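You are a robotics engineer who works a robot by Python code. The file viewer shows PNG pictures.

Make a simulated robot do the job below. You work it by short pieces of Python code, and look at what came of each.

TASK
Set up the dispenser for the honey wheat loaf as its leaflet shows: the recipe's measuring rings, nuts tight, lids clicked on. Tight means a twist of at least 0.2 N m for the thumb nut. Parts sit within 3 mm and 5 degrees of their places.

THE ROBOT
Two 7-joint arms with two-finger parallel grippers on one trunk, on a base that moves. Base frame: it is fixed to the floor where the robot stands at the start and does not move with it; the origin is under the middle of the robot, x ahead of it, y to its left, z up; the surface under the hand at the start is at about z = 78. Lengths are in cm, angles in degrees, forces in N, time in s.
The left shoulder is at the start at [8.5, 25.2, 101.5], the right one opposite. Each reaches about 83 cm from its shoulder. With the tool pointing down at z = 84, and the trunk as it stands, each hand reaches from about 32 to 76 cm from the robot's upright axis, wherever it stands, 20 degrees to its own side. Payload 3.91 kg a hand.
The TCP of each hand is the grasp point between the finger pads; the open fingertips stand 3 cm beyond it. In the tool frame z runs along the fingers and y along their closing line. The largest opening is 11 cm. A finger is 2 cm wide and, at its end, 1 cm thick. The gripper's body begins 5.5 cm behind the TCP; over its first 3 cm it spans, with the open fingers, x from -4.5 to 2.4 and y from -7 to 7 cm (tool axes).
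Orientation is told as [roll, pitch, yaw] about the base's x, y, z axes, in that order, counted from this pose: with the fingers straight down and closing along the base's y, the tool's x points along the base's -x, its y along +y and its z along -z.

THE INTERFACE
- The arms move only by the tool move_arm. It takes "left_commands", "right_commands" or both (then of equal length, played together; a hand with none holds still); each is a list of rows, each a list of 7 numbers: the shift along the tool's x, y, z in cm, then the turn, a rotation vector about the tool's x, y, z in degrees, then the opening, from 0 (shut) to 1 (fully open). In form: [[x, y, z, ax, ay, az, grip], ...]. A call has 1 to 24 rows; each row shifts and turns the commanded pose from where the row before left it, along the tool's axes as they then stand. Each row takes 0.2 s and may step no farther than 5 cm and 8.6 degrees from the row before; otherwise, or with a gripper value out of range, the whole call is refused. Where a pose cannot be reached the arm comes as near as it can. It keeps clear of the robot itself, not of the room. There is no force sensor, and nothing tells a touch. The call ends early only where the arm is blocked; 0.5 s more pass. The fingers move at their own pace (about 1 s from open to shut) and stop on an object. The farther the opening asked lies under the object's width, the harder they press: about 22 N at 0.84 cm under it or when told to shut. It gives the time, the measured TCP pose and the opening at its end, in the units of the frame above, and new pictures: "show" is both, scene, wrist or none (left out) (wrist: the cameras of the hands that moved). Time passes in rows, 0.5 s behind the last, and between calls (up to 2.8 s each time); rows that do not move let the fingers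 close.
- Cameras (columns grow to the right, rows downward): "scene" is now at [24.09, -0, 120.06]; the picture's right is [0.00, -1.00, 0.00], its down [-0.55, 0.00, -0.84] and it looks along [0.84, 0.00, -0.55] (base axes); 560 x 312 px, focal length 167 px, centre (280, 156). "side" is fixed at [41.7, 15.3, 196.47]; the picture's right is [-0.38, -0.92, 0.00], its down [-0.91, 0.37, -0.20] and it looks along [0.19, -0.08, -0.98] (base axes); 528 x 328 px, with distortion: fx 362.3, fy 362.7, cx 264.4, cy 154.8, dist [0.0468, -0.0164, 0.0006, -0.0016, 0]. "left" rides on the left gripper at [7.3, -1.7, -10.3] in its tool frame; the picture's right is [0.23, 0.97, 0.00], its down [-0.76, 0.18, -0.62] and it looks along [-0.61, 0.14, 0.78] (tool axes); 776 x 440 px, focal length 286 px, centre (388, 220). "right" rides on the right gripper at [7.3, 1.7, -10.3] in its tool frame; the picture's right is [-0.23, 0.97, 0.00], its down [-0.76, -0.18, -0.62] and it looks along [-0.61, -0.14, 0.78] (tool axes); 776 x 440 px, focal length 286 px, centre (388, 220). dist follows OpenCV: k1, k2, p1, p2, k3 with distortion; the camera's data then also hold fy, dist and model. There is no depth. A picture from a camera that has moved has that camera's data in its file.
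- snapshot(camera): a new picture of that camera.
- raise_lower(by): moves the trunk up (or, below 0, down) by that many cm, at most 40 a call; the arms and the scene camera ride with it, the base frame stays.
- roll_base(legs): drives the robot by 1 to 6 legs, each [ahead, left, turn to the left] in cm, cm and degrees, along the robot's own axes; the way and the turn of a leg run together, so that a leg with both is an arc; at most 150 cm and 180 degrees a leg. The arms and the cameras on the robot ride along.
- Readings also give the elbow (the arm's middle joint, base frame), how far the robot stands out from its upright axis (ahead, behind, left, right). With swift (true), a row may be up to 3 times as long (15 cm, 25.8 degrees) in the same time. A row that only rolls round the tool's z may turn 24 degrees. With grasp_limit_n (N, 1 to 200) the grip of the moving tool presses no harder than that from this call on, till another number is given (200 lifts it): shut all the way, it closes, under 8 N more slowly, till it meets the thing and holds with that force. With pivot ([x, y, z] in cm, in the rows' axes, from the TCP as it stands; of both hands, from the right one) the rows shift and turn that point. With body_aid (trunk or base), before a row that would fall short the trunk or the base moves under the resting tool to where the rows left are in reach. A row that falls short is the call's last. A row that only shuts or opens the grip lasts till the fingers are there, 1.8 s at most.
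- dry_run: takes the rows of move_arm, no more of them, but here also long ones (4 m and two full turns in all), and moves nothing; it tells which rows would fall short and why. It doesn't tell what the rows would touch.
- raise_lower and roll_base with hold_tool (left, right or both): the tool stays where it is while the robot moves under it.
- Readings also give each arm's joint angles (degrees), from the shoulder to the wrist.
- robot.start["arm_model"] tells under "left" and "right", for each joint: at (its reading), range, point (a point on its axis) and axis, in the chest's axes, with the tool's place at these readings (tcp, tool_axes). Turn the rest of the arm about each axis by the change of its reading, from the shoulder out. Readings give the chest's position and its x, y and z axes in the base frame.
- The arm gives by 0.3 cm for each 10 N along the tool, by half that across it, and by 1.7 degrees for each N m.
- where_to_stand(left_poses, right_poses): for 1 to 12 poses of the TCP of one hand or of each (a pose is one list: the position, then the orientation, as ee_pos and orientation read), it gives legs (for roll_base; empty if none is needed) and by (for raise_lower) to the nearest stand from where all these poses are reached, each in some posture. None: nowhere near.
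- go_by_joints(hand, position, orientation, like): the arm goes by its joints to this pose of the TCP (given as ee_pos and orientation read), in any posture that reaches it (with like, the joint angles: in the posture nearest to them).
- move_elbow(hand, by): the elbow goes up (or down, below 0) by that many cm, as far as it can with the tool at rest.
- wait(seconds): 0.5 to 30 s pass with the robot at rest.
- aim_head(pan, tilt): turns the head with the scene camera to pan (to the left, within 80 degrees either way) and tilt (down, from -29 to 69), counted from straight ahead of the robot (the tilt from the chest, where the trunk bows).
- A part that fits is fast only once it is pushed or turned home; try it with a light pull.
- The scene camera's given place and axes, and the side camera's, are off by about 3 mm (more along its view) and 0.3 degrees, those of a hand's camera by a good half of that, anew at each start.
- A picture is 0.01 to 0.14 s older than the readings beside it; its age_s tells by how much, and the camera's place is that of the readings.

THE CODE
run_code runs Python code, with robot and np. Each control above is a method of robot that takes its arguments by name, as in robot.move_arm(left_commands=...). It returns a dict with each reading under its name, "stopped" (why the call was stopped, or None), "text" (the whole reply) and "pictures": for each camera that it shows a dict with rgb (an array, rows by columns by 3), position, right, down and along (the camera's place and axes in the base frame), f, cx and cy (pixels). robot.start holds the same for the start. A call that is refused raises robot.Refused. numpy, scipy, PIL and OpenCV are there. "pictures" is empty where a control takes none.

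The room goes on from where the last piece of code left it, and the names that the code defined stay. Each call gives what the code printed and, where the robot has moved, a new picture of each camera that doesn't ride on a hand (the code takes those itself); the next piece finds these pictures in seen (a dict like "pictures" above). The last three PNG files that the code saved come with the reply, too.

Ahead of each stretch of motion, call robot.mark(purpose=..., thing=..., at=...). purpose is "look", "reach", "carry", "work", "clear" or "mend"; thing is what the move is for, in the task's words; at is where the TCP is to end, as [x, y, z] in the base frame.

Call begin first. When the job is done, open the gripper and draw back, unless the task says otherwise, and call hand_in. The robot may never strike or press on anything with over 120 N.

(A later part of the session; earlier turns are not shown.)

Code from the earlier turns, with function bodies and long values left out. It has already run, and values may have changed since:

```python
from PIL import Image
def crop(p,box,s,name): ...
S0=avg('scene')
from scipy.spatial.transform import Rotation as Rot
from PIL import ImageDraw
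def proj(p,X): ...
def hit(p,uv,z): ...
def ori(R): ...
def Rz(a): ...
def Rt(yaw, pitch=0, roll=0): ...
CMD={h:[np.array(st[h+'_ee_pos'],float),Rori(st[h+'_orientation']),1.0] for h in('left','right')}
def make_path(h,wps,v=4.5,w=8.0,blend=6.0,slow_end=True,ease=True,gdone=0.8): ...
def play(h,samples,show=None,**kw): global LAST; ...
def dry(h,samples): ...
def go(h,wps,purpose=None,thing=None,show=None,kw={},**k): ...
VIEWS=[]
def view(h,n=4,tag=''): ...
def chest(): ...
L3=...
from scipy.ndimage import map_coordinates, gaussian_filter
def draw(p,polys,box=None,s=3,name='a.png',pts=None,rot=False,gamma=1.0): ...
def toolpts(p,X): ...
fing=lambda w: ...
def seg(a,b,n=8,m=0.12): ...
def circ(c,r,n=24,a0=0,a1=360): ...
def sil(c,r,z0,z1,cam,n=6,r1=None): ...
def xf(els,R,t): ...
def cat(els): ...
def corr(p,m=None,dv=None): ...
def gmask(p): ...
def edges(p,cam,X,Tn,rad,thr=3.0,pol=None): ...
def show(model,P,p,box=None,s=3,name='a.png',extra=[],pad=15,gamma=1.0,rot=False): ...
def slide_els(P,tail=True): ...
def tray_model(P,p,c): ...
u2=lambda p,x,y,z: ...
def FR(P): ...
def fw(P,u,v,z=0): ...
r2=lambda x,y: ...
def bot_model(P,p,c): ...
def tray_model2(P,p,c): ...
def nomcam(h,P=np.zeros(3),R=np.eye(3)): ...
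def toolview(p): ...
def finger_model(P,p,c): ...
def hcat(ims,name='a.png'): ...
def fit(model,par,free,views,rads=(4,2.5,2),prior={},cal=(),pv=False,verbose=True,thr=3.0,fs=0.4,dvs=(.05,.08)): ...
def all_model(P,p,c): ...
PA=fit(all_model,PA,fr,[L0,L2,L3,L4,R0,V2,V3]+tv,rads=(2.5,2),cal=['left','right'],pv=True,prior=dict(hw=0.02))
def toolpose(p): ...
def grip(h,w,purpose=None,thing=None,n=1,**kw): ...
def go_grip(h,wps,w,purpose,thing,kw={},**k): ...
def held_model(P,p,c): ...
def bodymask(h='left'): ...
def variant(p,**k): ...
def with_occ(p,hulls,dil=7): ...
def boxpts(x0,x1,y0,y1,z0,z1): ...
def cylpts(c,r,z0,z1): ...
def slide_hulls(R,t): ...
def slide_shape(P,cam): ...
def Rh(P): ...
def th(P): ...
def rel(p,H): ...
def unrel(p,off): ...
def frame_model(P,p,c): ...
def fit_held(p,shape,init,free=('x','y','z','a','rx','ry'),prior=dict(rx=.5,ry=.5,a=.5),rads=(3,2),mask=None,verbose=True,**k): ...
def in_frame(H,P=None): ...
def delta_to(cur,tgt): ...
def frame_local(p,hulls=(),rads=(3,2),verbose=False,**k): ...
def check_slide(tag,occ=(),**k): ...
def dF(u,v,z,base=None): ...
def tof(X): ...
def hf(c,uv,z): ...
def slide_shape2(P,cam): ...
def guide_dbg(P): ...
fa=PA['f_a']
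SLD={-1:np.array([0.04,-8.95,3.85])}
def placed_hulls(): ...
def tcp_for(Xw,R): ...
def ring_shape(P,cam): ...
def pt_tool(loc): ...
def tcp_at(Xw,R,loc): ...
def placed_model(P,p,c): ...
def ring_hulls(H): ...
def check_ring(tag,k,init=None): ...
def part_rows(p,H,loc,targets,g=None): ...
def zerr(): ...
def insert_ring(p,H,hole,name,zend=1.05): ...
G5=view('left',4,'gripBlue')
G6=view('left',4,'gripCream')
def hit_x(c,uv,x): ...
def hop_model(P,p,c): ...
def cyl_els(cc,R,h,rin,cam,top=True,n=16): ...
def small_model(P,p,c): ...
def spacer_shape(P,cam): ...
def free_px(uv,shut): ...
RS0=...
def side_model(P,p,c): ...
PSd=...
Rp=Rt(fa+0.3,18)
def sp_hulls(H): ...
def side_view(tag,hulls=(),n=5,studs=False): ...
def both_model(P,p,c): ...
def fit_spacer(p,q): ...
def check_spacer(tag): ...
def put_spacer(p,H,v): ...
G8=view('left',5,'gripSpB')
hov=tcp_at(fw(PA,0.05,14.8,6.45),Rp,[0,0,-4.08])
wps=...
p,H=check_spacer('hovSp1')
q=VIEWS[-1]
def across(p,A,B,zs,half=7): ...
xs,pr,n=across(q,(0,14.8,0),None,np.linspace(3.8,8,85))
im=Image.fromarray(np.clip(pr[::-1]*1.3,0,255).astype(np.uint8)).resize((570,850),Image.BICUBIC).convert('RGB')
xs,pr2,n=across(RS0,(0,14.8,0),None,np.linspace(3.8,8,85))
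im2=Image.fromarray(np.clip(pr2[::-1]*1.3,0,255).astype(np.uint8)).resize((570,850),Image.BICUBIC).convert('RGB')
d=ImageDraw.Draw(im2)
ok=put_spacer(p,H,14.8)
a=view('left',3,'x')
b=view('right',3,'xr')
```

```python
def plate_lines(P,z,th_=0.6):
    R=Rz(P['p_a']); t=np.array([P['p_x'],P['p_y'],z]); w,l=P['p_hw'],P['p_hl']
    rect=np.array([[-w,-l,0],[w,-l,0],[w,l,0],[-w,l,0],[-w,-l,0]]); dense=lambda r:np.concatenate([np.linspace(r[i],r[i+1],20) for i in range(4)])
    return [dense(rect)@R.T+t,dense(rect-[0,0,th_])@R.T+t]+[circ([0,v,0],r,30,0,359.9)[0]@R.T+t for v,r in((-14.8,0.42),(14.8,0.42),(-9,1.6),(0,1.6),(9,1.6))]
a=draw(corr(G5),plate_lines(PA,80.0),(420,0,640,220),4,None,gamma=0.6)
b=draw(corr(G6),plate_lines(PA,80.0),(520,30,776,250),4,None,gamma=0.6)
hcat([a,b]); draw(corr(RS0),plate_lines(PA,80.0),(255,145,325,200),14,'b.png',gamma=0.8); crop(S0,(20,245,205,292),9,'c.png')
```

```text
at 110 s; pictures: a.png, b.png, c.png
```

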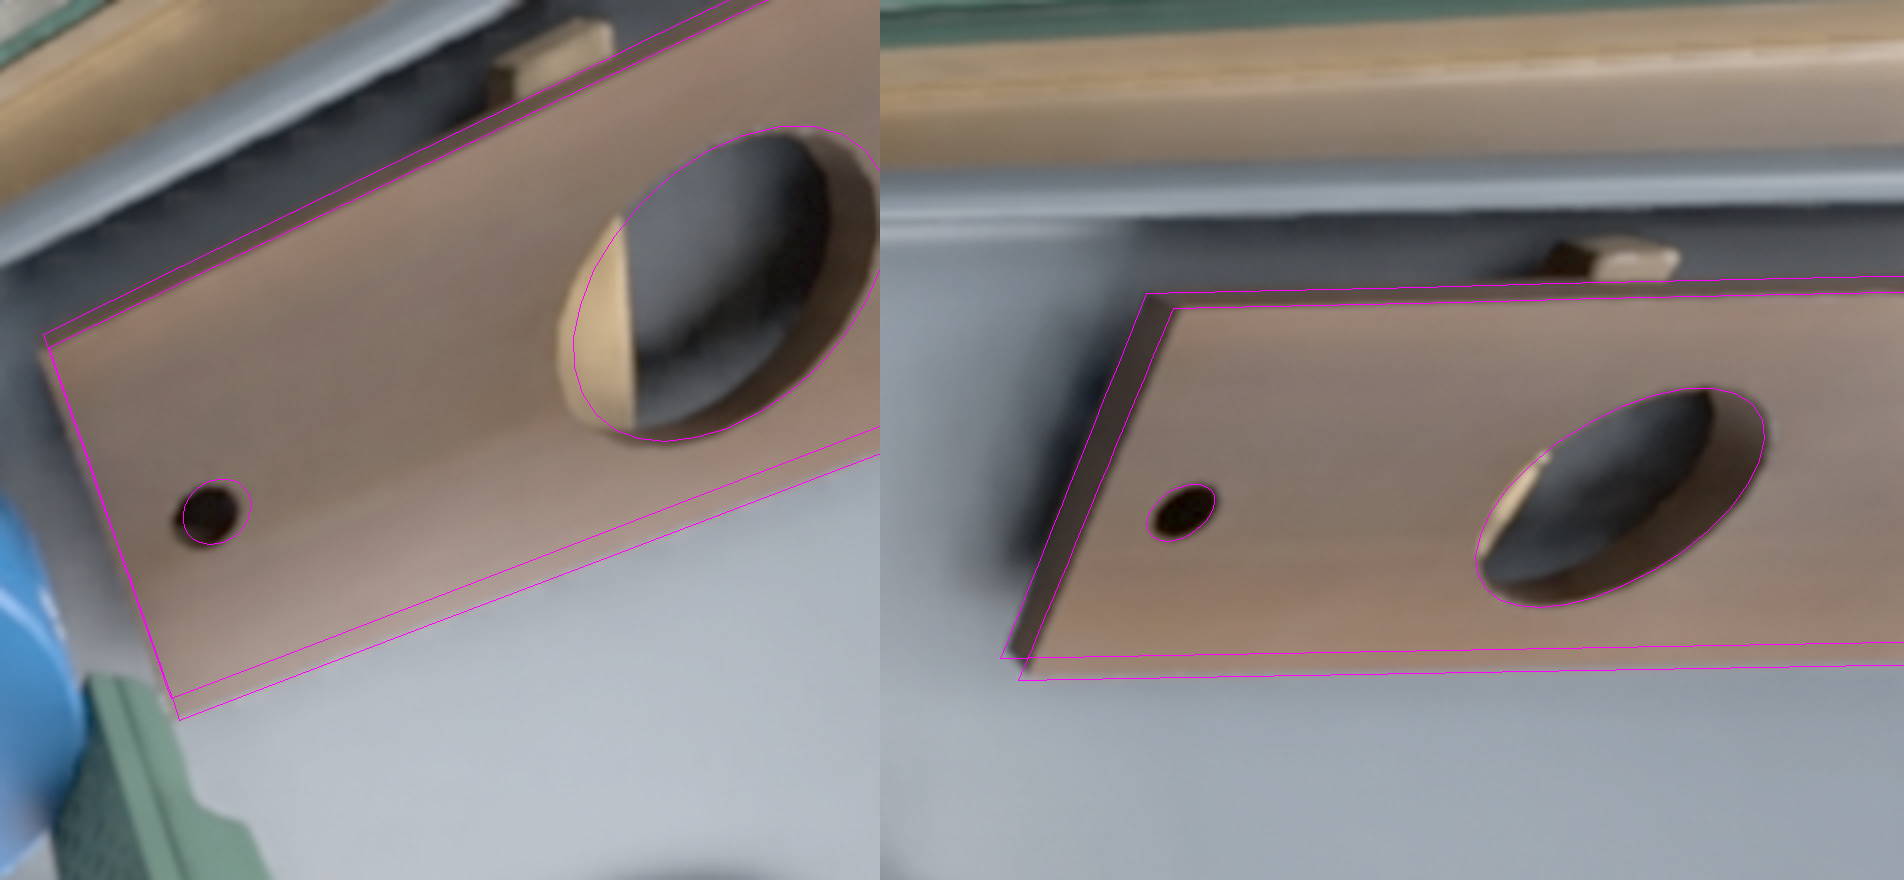

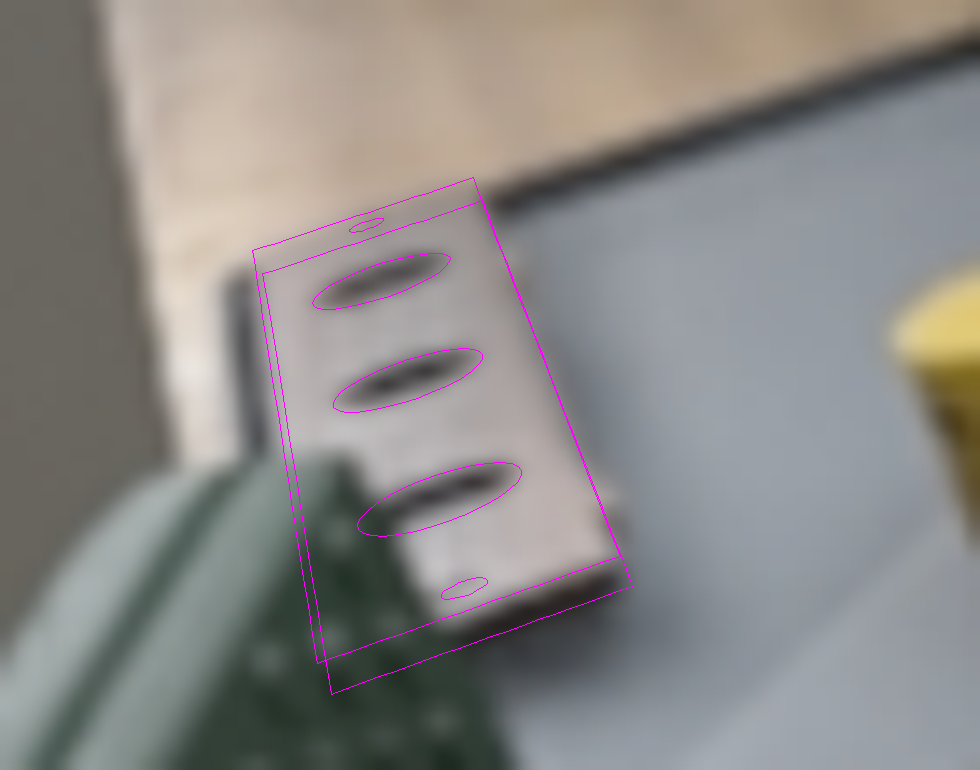

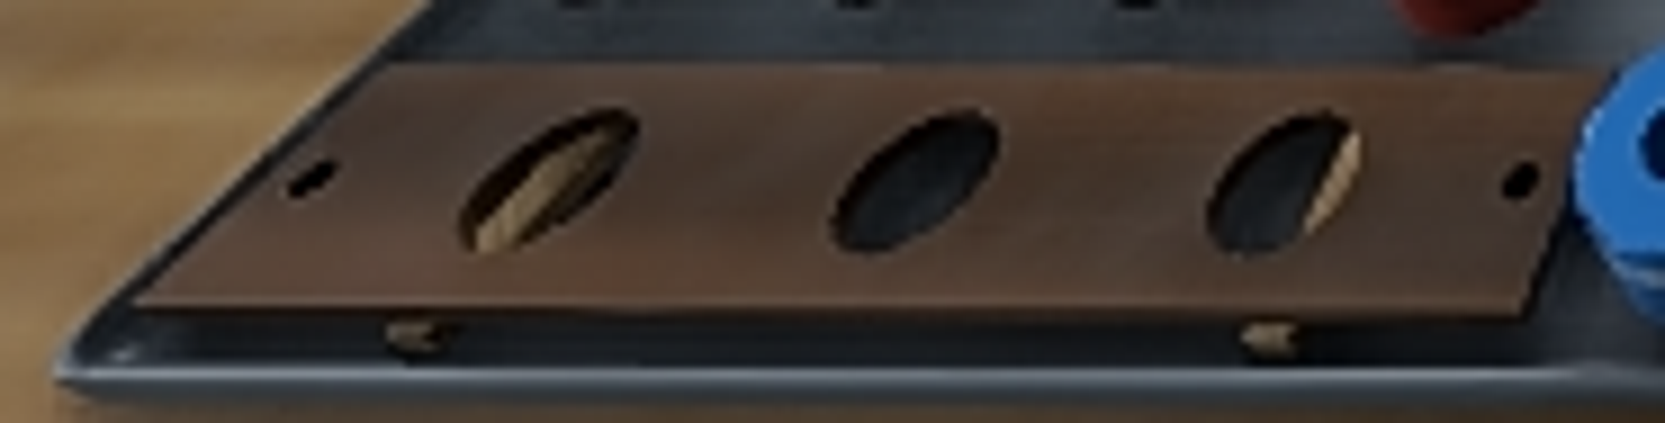

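```python
for z in(78.8,79.2,79.6):
    print(z,[hit(corr(p_),uv,z)[0].round(2) for p_,uv in((G6,(520+(1400-880)/4,30+185/4)),(G5,(420+200/4,150/4)),(L3,(1150/2,47/2)))], 'inner foot',hit(corr(G6),(520+(1000-880)/4,30+232/4),78.4)[0].round(2))
draw(corr(G6),[np.linspace([x,10,z],[x,40,z],30) for x,z in((37.0,79.2),(37.5,78.4))],(300,30,776,130),3.5,'a.png',gamma=0.7)
Rq=Rt(-90+0.14); t=np.array([PA['p_x']+0.05,PA['p_y']-0.05,79.2+3.05])
CMDsave=[x.copy() if hasattr(x,'copy') else x for x in CMD['left']]
wps=[(dF(-0.8,0,6.3),None,None),([52,18,99],Rt(-50,8),5/11),(t+[0.5,0,6],Rq,6.1/11),(t+[0,0,2.6],None,None)]
s=make_path('left',wps,v=[3.2,4.8,4.8,2],blend=[2,10,2.5]); dry('left',s)
```

```text
78.8 [np.float64(37.6), np.float64(37.73), np.float64(37.8)] inner foot 38.15
79.2 [np.float64(37.51), np.float64(37.65), np.float64(37.82)] inner foot 38.15
79.6 [np.float64(37.41), np.float64(37.57), np.float64(37.84)] inner foot 38.15
15 rows; every row is in reach
at 110 s; pictures: scene, side, a.png
```

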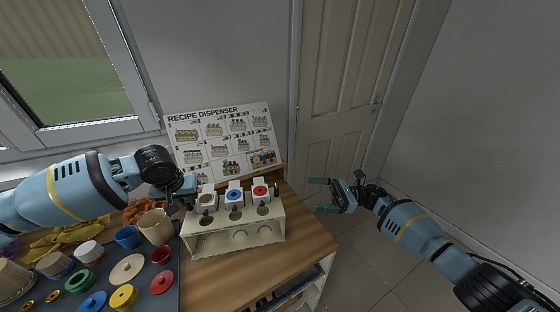

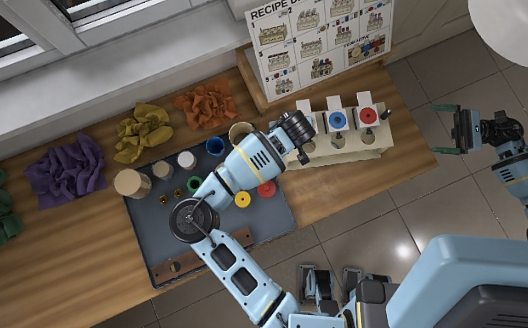

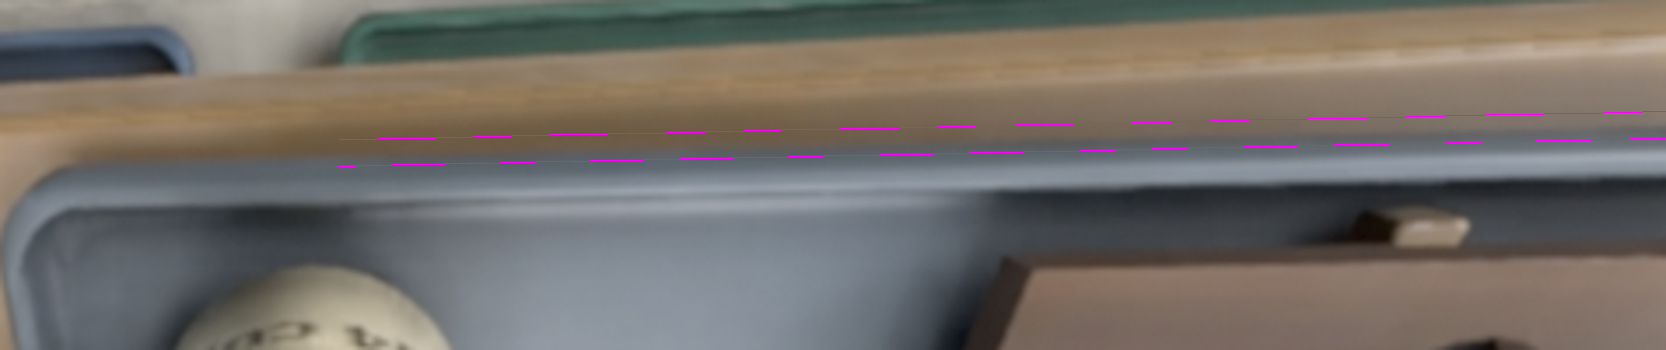

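```python
grip('left',2.55,'clear','spacer')
r=go('left',wps,'reach','top plate',v=[3.2,4.8,4.8,2],blend=[2,10,2.5])
PP=view('left',5,'prePlate')
def plate_shape(P,cam):
    w,l,tk=P['p_hw'],P['p_hl'],P['p_t']; e=[]
    for s in(1,-1):
        e+=[seg([s*w,-15.8,0 if s*cam[0]<w else -tk],[s*w,15.8,0 if s*cam[0]<w else -tk],64,0.0)]
    for v in(-9,0,9):
        a=np.degrees(np.arctan2(cam[1]-v,cam[0])); e+=[circ([0,v,0],P['p_r'],24,a-100,a+100),circ([0,v,0],P['p_r'],8,a+135,a+225)]
    return e
PA['p_t']=0.58
H,g=fit_held(PP,plate_shape,dict(x=PA['p_x'],y=PA['p_y'],z=80.0,a=0.14,rx=0,ry=0),free=('x','y','z','a','p_r','p_hw'),prior=dict(z=0.1,p_r=0.03,p_hw=0.02),mask=gmask(PP),rads=(5,3,2))
print(toolpose(PP)[0]-PP['cmd'][0],ori(toolpose(PP)[1]))
show(held_model,H,g,(200,0,620,300),3,'a.png',extra=[np.linspace([x,15,z],[x,45,z],30) for x,z in((37.2,78.6),(37.55,79.0),(38.15,78.4))],gamma=0.7)
```

```text
t=110.7 left pos [65.19 -1.85 96.69] ori [-0.1, -17.6, -14.3] w 2.62 | err [ 0.07  0.08 -0.13] [-0.11  0.23 -0.36] | q [103.3, 54.6, -82.6, 103.4, 69.3, -82.6, 61.6] stopped None
t=114.1 left pos [41.22 35.58 84.64] ori [-0.1, 0.3, -90.0] w 6.11 | err [-0.17  0.11 -0.21] [ 0.3   0.1  -0.14] | q [91.4, 119.0, -107.9, 127.5, 74.4, -55.5, -51.6] stopped None
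x=41.39(0.01) y=35.43(0.02) z=79.99(0.04) a=0.09(0.06) p_r=1.61(0.01) p_hw=2.70(0.01)
  res [('prePlate', 100, 0.08)]
[ 0.01  0.04 -0.22] [ -0.08   0.27 -90.09]
at 114 s; pictures: scene, side, a.png
```

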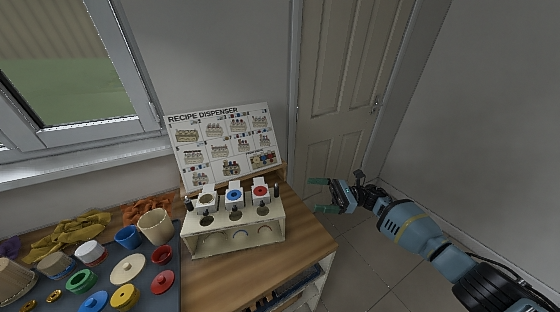

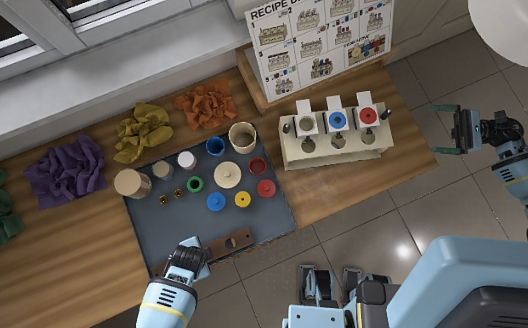

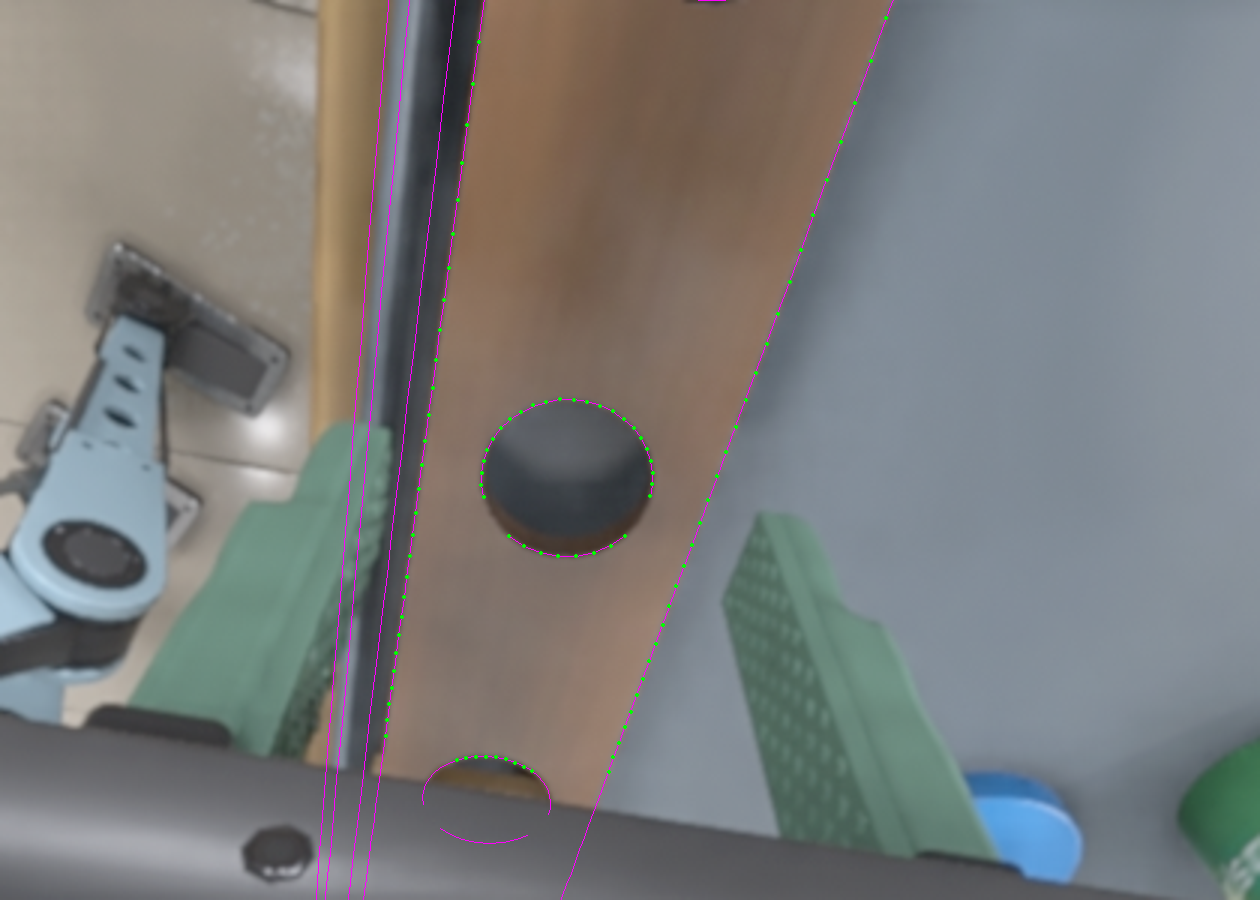

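```python
Rq2=Rot.from_rotvec(np.radians([0.05,-0.2,0.15])).as_matrix()@Rq
r=go_grip('left',[([41.4,35.4,82.45],Rq2,6.0/11)],4.2,'reach','top plate',v=1.4)
G9=view('left',5,'gripPlate')
H,g=fit_held(G9,plate_shape,H,free=('x','y','z','a','rx','ry'),prior=dict(z=0.1,rx=.3,ry=.3),mask=gmask(G9),rads=(4,2,2)); 
PA['p_r']=1.61;PA['p_hw']=2.70
OFF=rel(G9,H); print(OFF[0],toolpose(G9)[0],ori(toolpose(G9)[1]))
show(held_model,H,g,(200,0,620,300),2.5,'a.png',gamma=0.7)
```

```text
t=115.3 left pos [41.17 35.6  82.54] ori [-0.5, 0.1, -90.3] w 5.31 | err [-0.23  0.2   0.09] [ 0.05  0.7  -0.59] | q [91.9, 116.4, -111.8, 125.3, 72.4, -52.6, -50.5] stopped None
x=41.18(0.01) y=35.38(0.01) z=79.95(0.02) a=0.05(0.08) rx=-0.05(0.20) ry=-0.02(0.28)
  res [('gripPlate', 67, 0.06)]
[-0.03 -0.02  2.5 ] [41.22 35.42 82.45] [ -0.36  -0.01 -90.12]
at 115 s; pictures: scene, side, a.png
```

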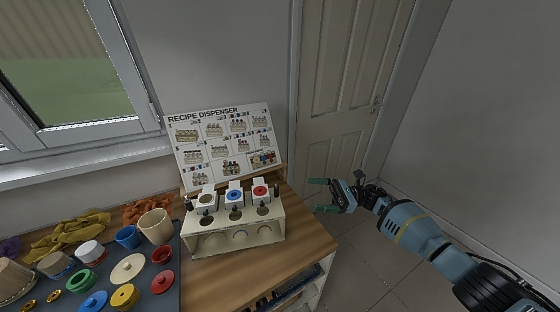

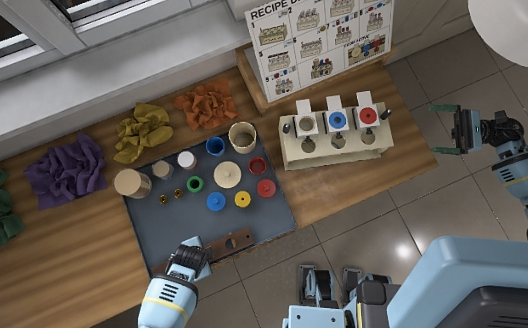

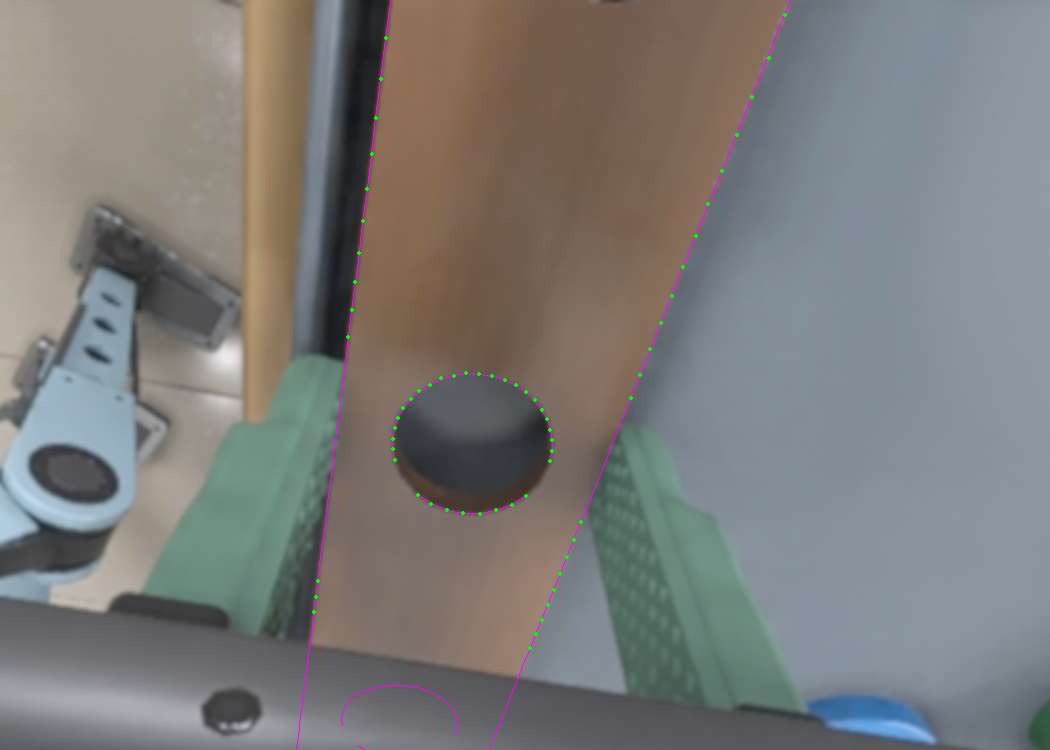

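```python
Rpl=Rt(fa-90+0.1); hov=tcp_at(fw(PA,0,0,6.05+0.55+0.58),Rpl,[0,0,0])
wps=[(CMD['left'][0]+[0.2,0,2.5],None,None),([43,33,93],Rt(-91),None),([50,12,103.5],Rt(-98),None),(hov+Rz(fa)@[-1.2,2,2.0],Rpl,None),(hov,Rpl,None)]
s=make_path('left',wps,v=[2.0,3.6,4.0,4.0,1.5],blend=[1,5,8,2.2]); r=dry('left',s); assert 'every row' in r['text']
robot.mark(purpose='carry',thing='top plate',at=hov.round(1).tolist()); play('left',s)
p=view('left',5,'hovPl'); q=view('right',6,'hovPlR'); H0=unrel(p,OFF)
def plate_wire(H):
    w,l=PA['p_hw'],PA['p_hl']; rect=np.array([[-w,-l,0],[w,-l,0],[w,l,0],[-w,l,0],[-w,-l,0]]); dense=lambda r:np.concatenate([np.linspace(r[i],r[i+1],20) for i in range(4)])
    return [x@Rh(H).T+th(H) for x in [dense(rect),dense(rect-[0,0,PA['p_t']])]+[circ([0,v,0],r,30,0,359.9)[0] for v,r in((-14.8,0.42),(14.8,0.42),(0,1.6))]]
q['dv']=RS0['dv'].copy()
draw(corr(p),plate_wire(H0),(130,0,700,300),2.5,'a.png',gamma=0.8); draw(corr(q),plate_wire(H0),(350,50,520,170),9,'b.png',gamma=0.8)
```

```text
21 rows; every row is in reach
t=119.9 left pos [ 61.83 -16.23 101.01] ori [0.2, 0.3, -104.3] w 5.31 | err [-0.08  0.02 -0.25] [ 0.24 -0.27 -0.13] | q [107.5, 26.2, -77.0, 76.2, 82.6, -99.4, -28.8] stopped None
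at 120 s; pictures: scene, side, a.png, b.png
```

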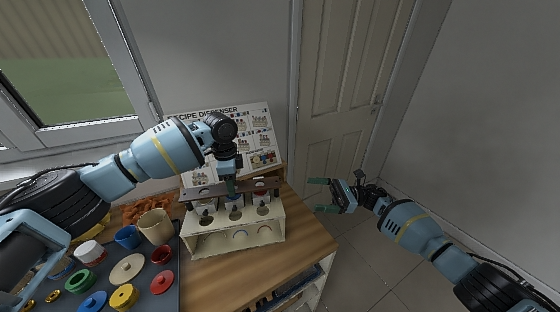

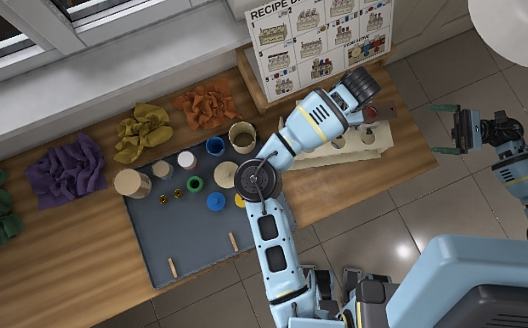

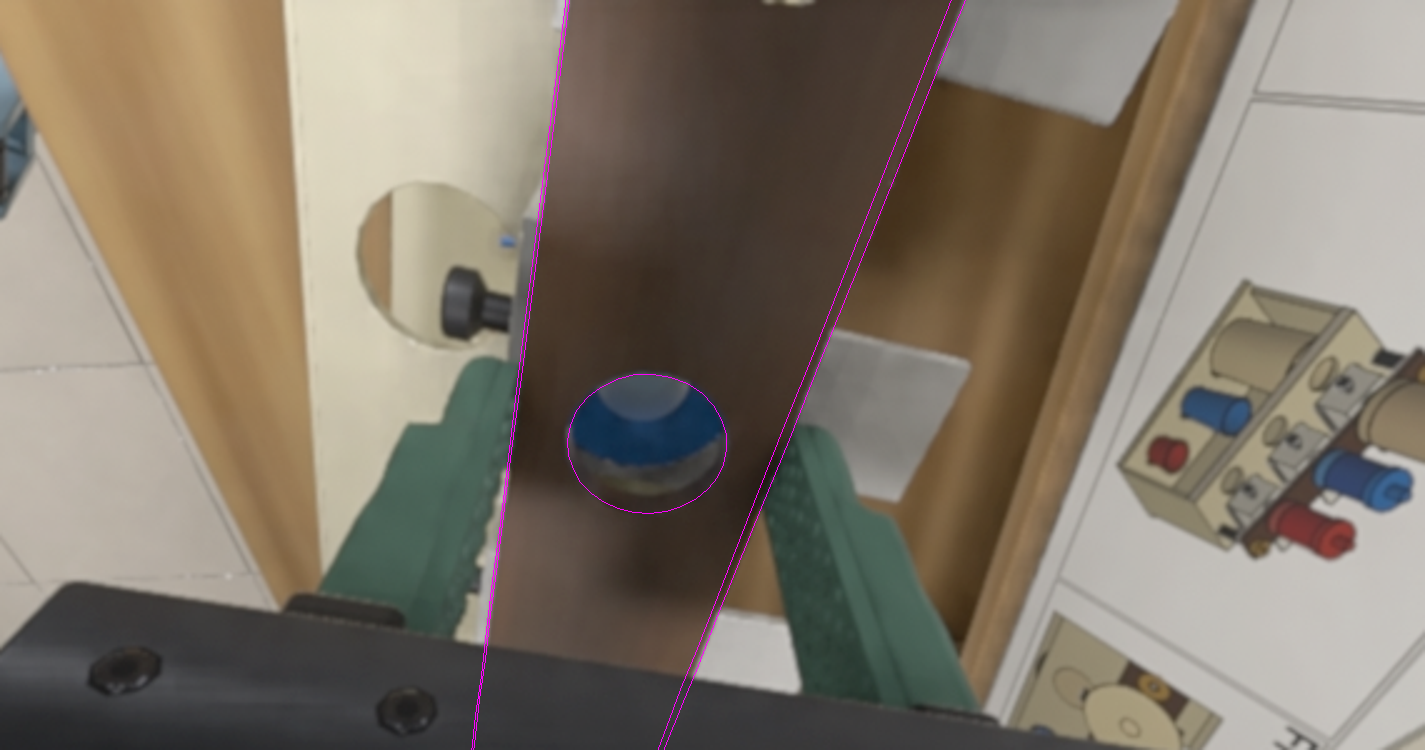

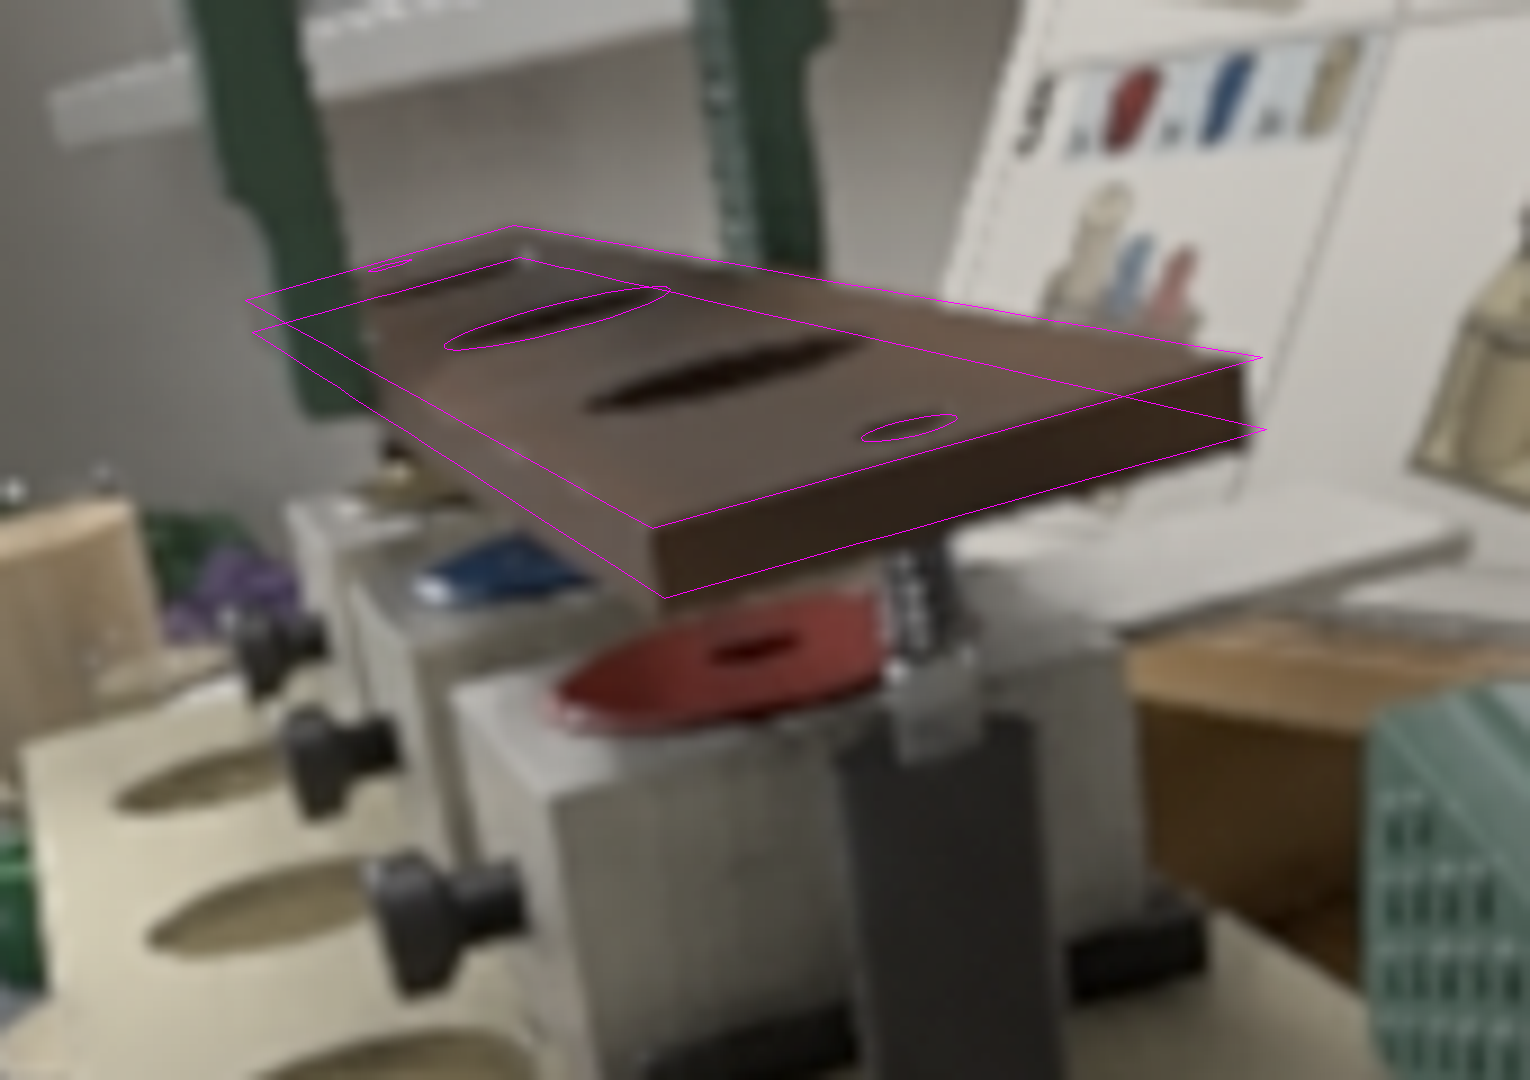

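```python
def plate_hull(H): return [boxpts(-2.72,2.72,-16.1,16.1,-0.65,0)@Rh(H).T+th(H)]
def ctx_model(P,p,c):
    R,t=FR(PA); cam=R.T@(c['position']-t); e=[seg([P['df'],-12,0],[P['df'],8,0],30,0)]
    cc=np.array([PA['h_u'],0,0]); a=np.degrees(np.arctan2(*(cam-cc)[1::-1])); e+=[circ(cc,PA['h_r'],20,a+15,a+120)]
    for k in(1,0,-1):
        v=SLD[k][1]; e+=[seg([4.2,v+s*P['tw'],P['tz']],[7.2,v+s*P['tw'],P['tz']],6) for s in(1,-1)]
    return xf(e,R,t)
def plate_both(P,p,c):
    R=Rh(P); cam=R.T@(c['position']-th(P)); w,l,tk=P['p_hw'],P['p_hl'],P['p_t']
    if p['hand']=='left': return xf(plate_shape(P,cam),R,th(P))
    e=[seg([-w,-l,0],[w,-l,0],14),seg([-w,-l,-tk],[w,-l,-tk],14),seg([-w,-l,0],[-w,-l,-tk],4,0.25),seg([w,-l,0],[w,-l,-tk],4,0.25),seg([w,-l,0],[w,-4,0],14,0.05),seg([w,4,0],[w,l,0],8,0.1),seg([-w,-l,-tk],[-w,-3,-tk],14,0.05),seg([-1.0,l,0],[w,l,0],6,0.15)]
    e+=[circ([0,-9,0],P['p_r'],14)]
    return xf(e,R,th(P))
PCx=dict(df=-9.35,tw=2.04,tz=3.8)
def fit_plate(p,q):
    global PCx
    H0=unrel(p,OFF); with_occ(p,plate_hull(H0))
    PCx=fit(ctx_model,PCx,['df','tw'],[p],rads=(3,2),pv=True,dvs=(.08,.1),prior=dict(df=.08,tw=.03))
    q['studs']=False; q['dv']=RS0['dv'].copy(); with_occ(q,plate_hull(H0)); fit(side_model,PSd,[],[q],rads=(2,1.5),pv=True,dvs=(.12,.15))
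    q2=variant(q); q2.pop('mask'); g=variant(p); g.pop('mask')
    H=fit(plate_both,{**PA,**unrel(p,OFF)},['x','y','z','a','rx','ry','p_t'],[g,q2],rads=(3,2,1.5),prior=dict(x=.3,y=.3,z=.3,a=.5,rx=.5,ry=.5,p_t=.05))
    print('holes',[tof(th(H)+Rh(H)@[0,v,-0.6]) for v in(14.8,-14.8)],'ang',in_frame(H)[1],'rel',rel(p,H)[0])
    hcat([show(ctx_model,PCx,p,(230,0,620,290),2.3,None,gamma=0.7,extra=[e[0] for e in plate_both(H,g,corr(g))]),show(plate_both,H,q2,(365,55,510,160),6.3,None,gamma=0.7)]); return H
H=fit_plate(p,q)
```

```text
df=-9.30(0.02) tw=2.05(0.01)
  res [('hovPl', 55, 0.09)]
  dv [[-0.04, -0.09, -0.08, 0.06, -0.04, 0.03]]

  res [('hovPlR', 62, 0.18)]
  dv [[-0.12, 0.04, 0.06, -0.15, 0.03, 0.06]]
x=61.78(0.01) y=-16.32(0.01) z=98.54(0.01) a=-14.31(0.05) rx=0.01(0.05) ry=-0.82(0.23) p_t=0.73(0.02)
  res [('hovPl', 62, 0.25), ('hovPlR', 91, 0.13)]
holes [array([-0.06, 14.73,  6.36]), array([ -0.09, -14.87,   6.36])] ang [ 0.01 -0.82 -0.05] rel [-0.05 -0.02  2.56]
at 120 s; pictures: a.png
```

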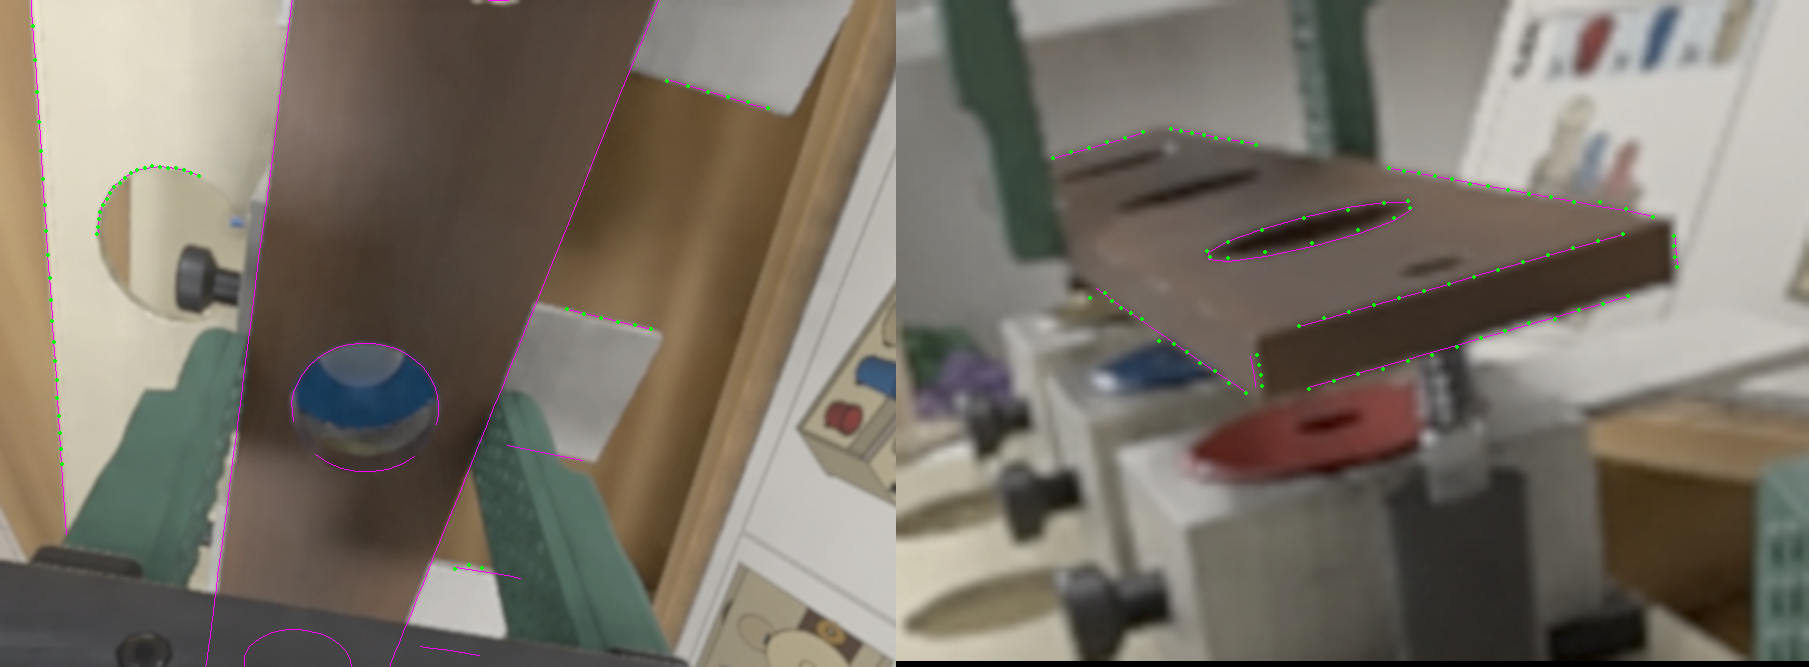

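```python
PA['p_t']=0.68
A=part_rows(p,H,[0,0,-0.68],[([0,0,6.2],(0,0)),([0,0,6.05],(0,0)),([0,0,5.8],(0,0)),([0,0,5.5],(0,0))])
A=[(a,Rz(0.05)@b,c_) for a,b,c_ in A]
robot.mark(purpose='carry',thing='top plate',at=(A[-1][0]-[0,0,1.4]).round(1).tolist()); play('left',A)
OFF=rel(p,H)
p=view('left',5,'onPl'); q=view('right',6,'onPlR'); H=fit_plate(p,q)
```

```text
t=121.0 left pos [ 61.93 -16.14 100.34] ori [-0.8, -0.1, -104.3] w 5.31 | err [-0.12  0.06 -0.14] [-0.09  0.   -0.18] | q [106.7, 26.1, -76.9, 75.2, 82.8, -99.1, -29.6] stopped None
df=-9.30(0.02) tw=2.07(0.01)
  res [('onPl', 55, 0.07)]
  dv [[-0.05, 0.0, -0.01, 0.01, -0.02, -0.01]]

  res [('onPlR', 63, 0.15)]
  dv [[-0.12, 0.03, 0.06, -0.16, 0.03, 0.05]]
x=61.82(0.01) y=-16.21(0.01) z=97.76(0.01) a=-14.17(0.06) rx=-0.20(0.06) ry=0.10(0.23) p_t=0.73(0.02)
  res [('onPl', 60, 0.41), ('onPlR', 91, 0.14)]
holes [array([-0.11, 14.84,  5.53]), array([ -0.06, -14.76,   5.63])] ang [-0.2  0.1  0.1] rel [-0.02 -0.03  2.48]
at 121 s; pictures: scene, side, a.png
```

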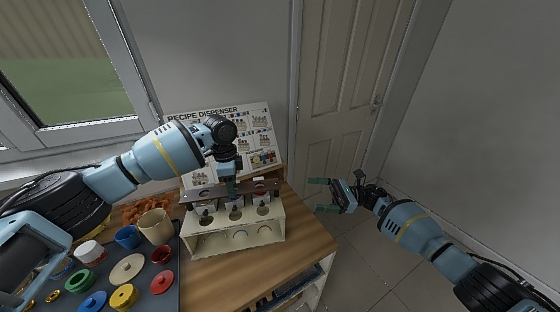

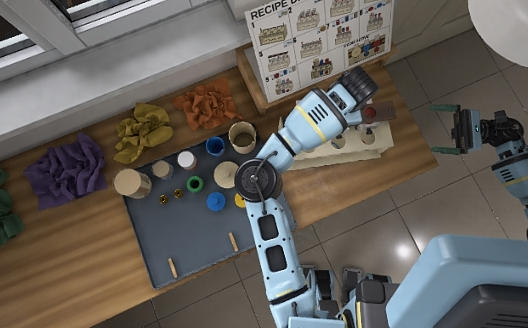

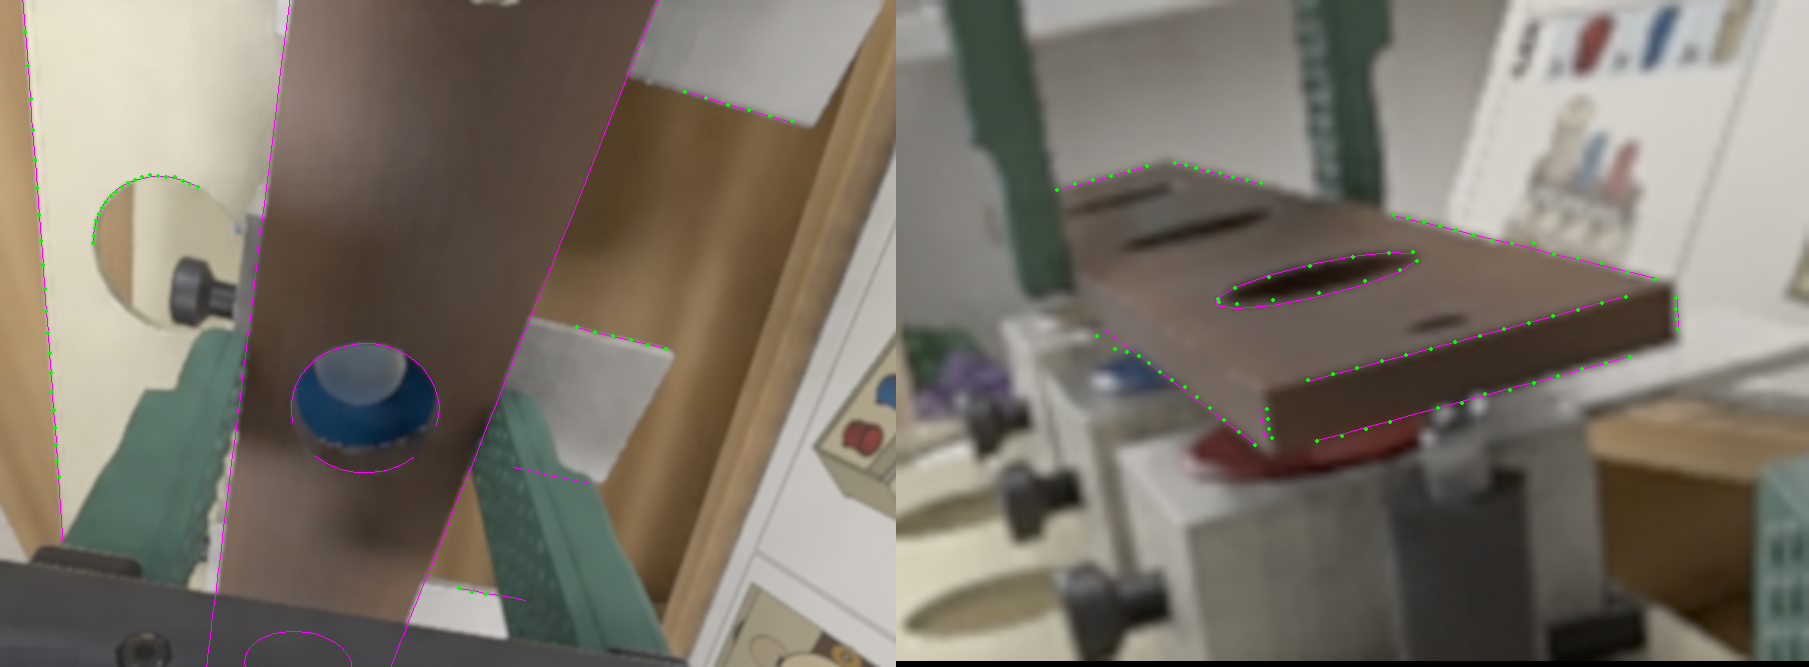

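```python
b=CMD['left'][0].copy(); Rr_,g_=CMD['left'][1],CMD['left'][2]
s=[(dF(0.03,-0.02,z,b),Rr_,g_) for z in(-0.35,-0.8,-1.2,-1.45)]
robot.mark(purpose='carry',thing='top plate',at=s[-1][0].round(1).tolist()); play('left',s)
p=view('left',5,'dnPl'); q=view('right',6,'dnPlR'); H=fit_plate(p,q)
```

```text
t=122.0 left pos [ 62.09 -16.33  99.01] ori [-0.8, -0.2, -104.3] w 5.31 | err [ 0.02 -0.1  -0.02] [-0.19  0.03 -0.18] | q [105.4, 26.2, -77.2, 75.3, 82.0, -97.9, -29.8] stopped None
df=-9.29(0.02) tw=2.08(0.01)
  res [('dnPl', 50, 0.09)]
  dv [[-0.06, 0.01, -0.02, -0.0, -0.05, 0.02]]

  res [('dnPlR', 63, 0.16)]
  dv [[-0.12, 0.04, 0.05, -0.15, 0.03, 0.06]]
x=61.84(0.01) y=-16.25(0.01) z=96.42(0.02) a=-14.04(0.06) rx=-0.32(0.07) ry=0.25(0.26) p_t=0.74(0.02)
  res [('dnPl', 67, 0.33), ('dnPlR', 83, 0.19)]
holes [array([-0.11, 14.8 ,  4.15]), array([  0.  , -14.8 ,   4.32])] ang [-0.32  0.25  0.22] rel [-0.04 -0.02  2.5 ]
at 122 s; pictures: scene, side, a.png
```

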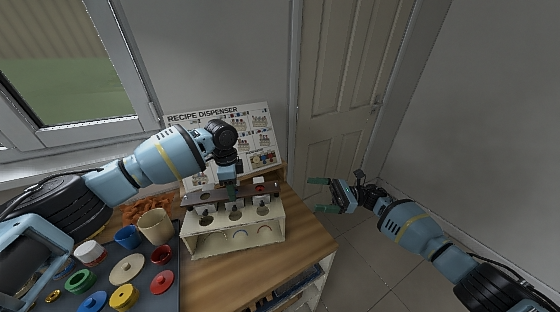

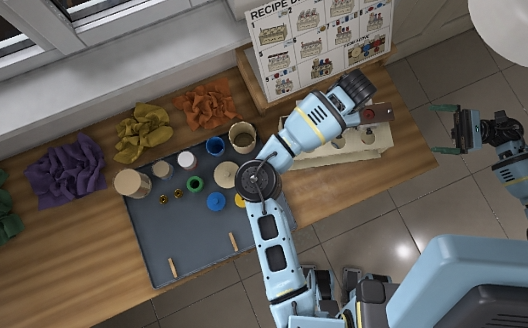

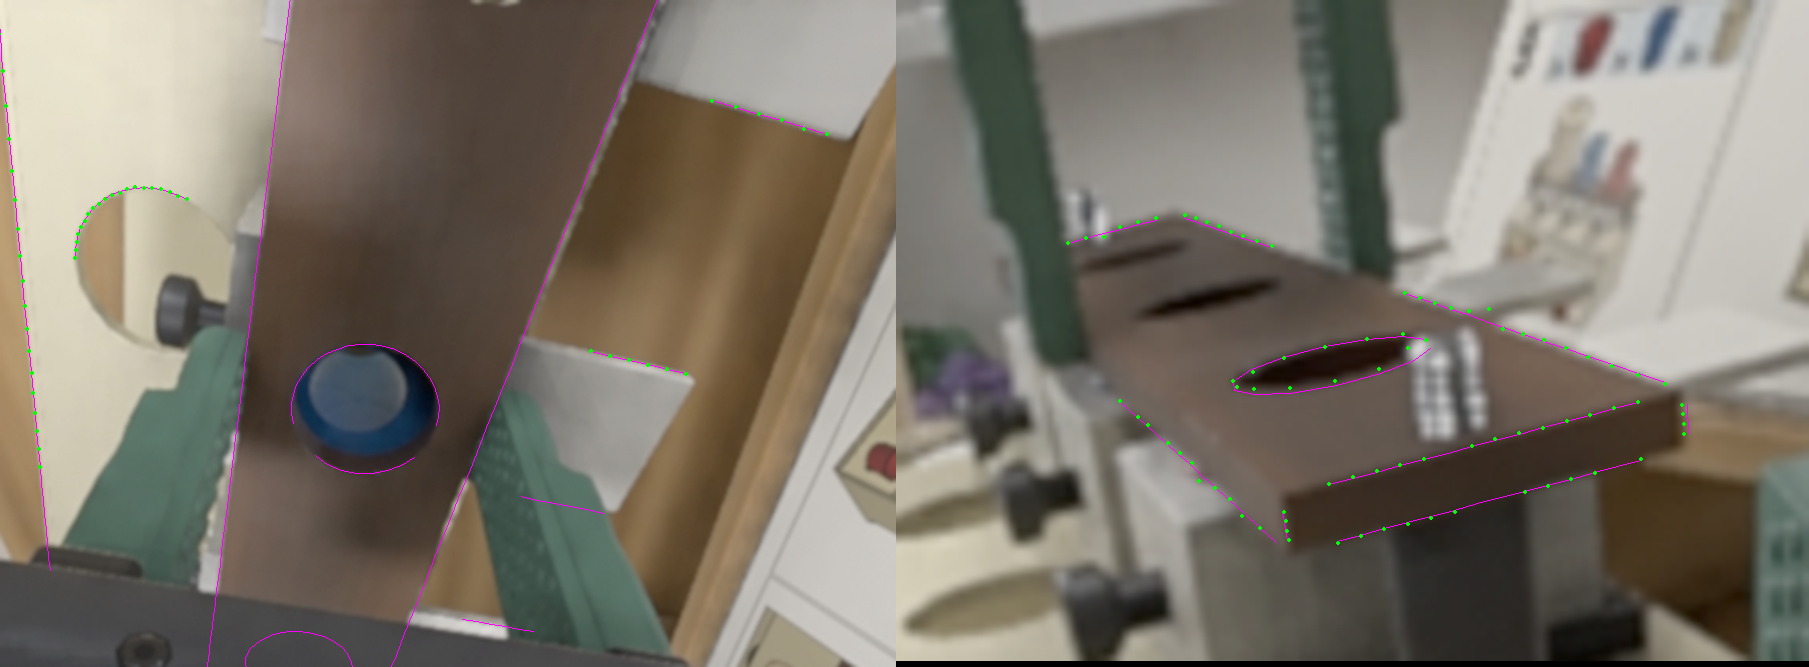

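```python
b=CMD['left'][0].copy()
robot.mark(purpose='clear',thing='top plate',at=dF(0,0,-0.08,b).round(1).tolist()); play('left',[(dF(0,0,-0.08,b),Rr_,6.1/11)])
pre=np.array([62.3,36.25,84.6])
wps=[(dF(0,0,4),None,None),([57,12,102],Rt(-50),4.5/11),(pre+[-1.5,-0.5,7],Rt(0),3.3/11),(pre,None,None)]
s=make_path('left',wps,v=[3,4.8,4.8,2.5],blend=[2,10,3]); r=dry('left',s); assert 'every row' in r['text']
robot.mark(purpose='reach',thing='thumb nut',at=[62.3,36.2,81.7]); play('left',s)
PN=view('left',5,'preNutA'); q=view('right',6,'plateSet'); PLS=q
hcat([draw(corr(PN),[[[62.36,36.22,79.6]],[[62.36,41.2,79.6]]],(290,70,560,280),4,None,gamma=0.9),draw(q,[],(365,65,510,175),6,None,gamma=0.8)])
```

```text
t=122.6 left pos [ 62.11 -16.22  98.7 ] ori [-0.8, -0.1, -104.3] w 6.12 | err [ 0.04  0.01 -0.25] [-0.09  0.   -0.18] | q [105.2, 26.2, -77.3, 75.3, 81.8, -97.7, -29.8] stopped None
19 rows; every row is in reach
t=126.8 left pos [62.39 36.27 84.61] ori [0.2, 0.0, -0.3] w 3.34 | err [0.09 0.02 0.01] [ 0.2 -0.  -0.3] | q [81.3, 90.6, -83.2, 86.8, 91.6, -65.2, 22.3] stopped None
at 127 s; pictures: scene, side, a.png
```

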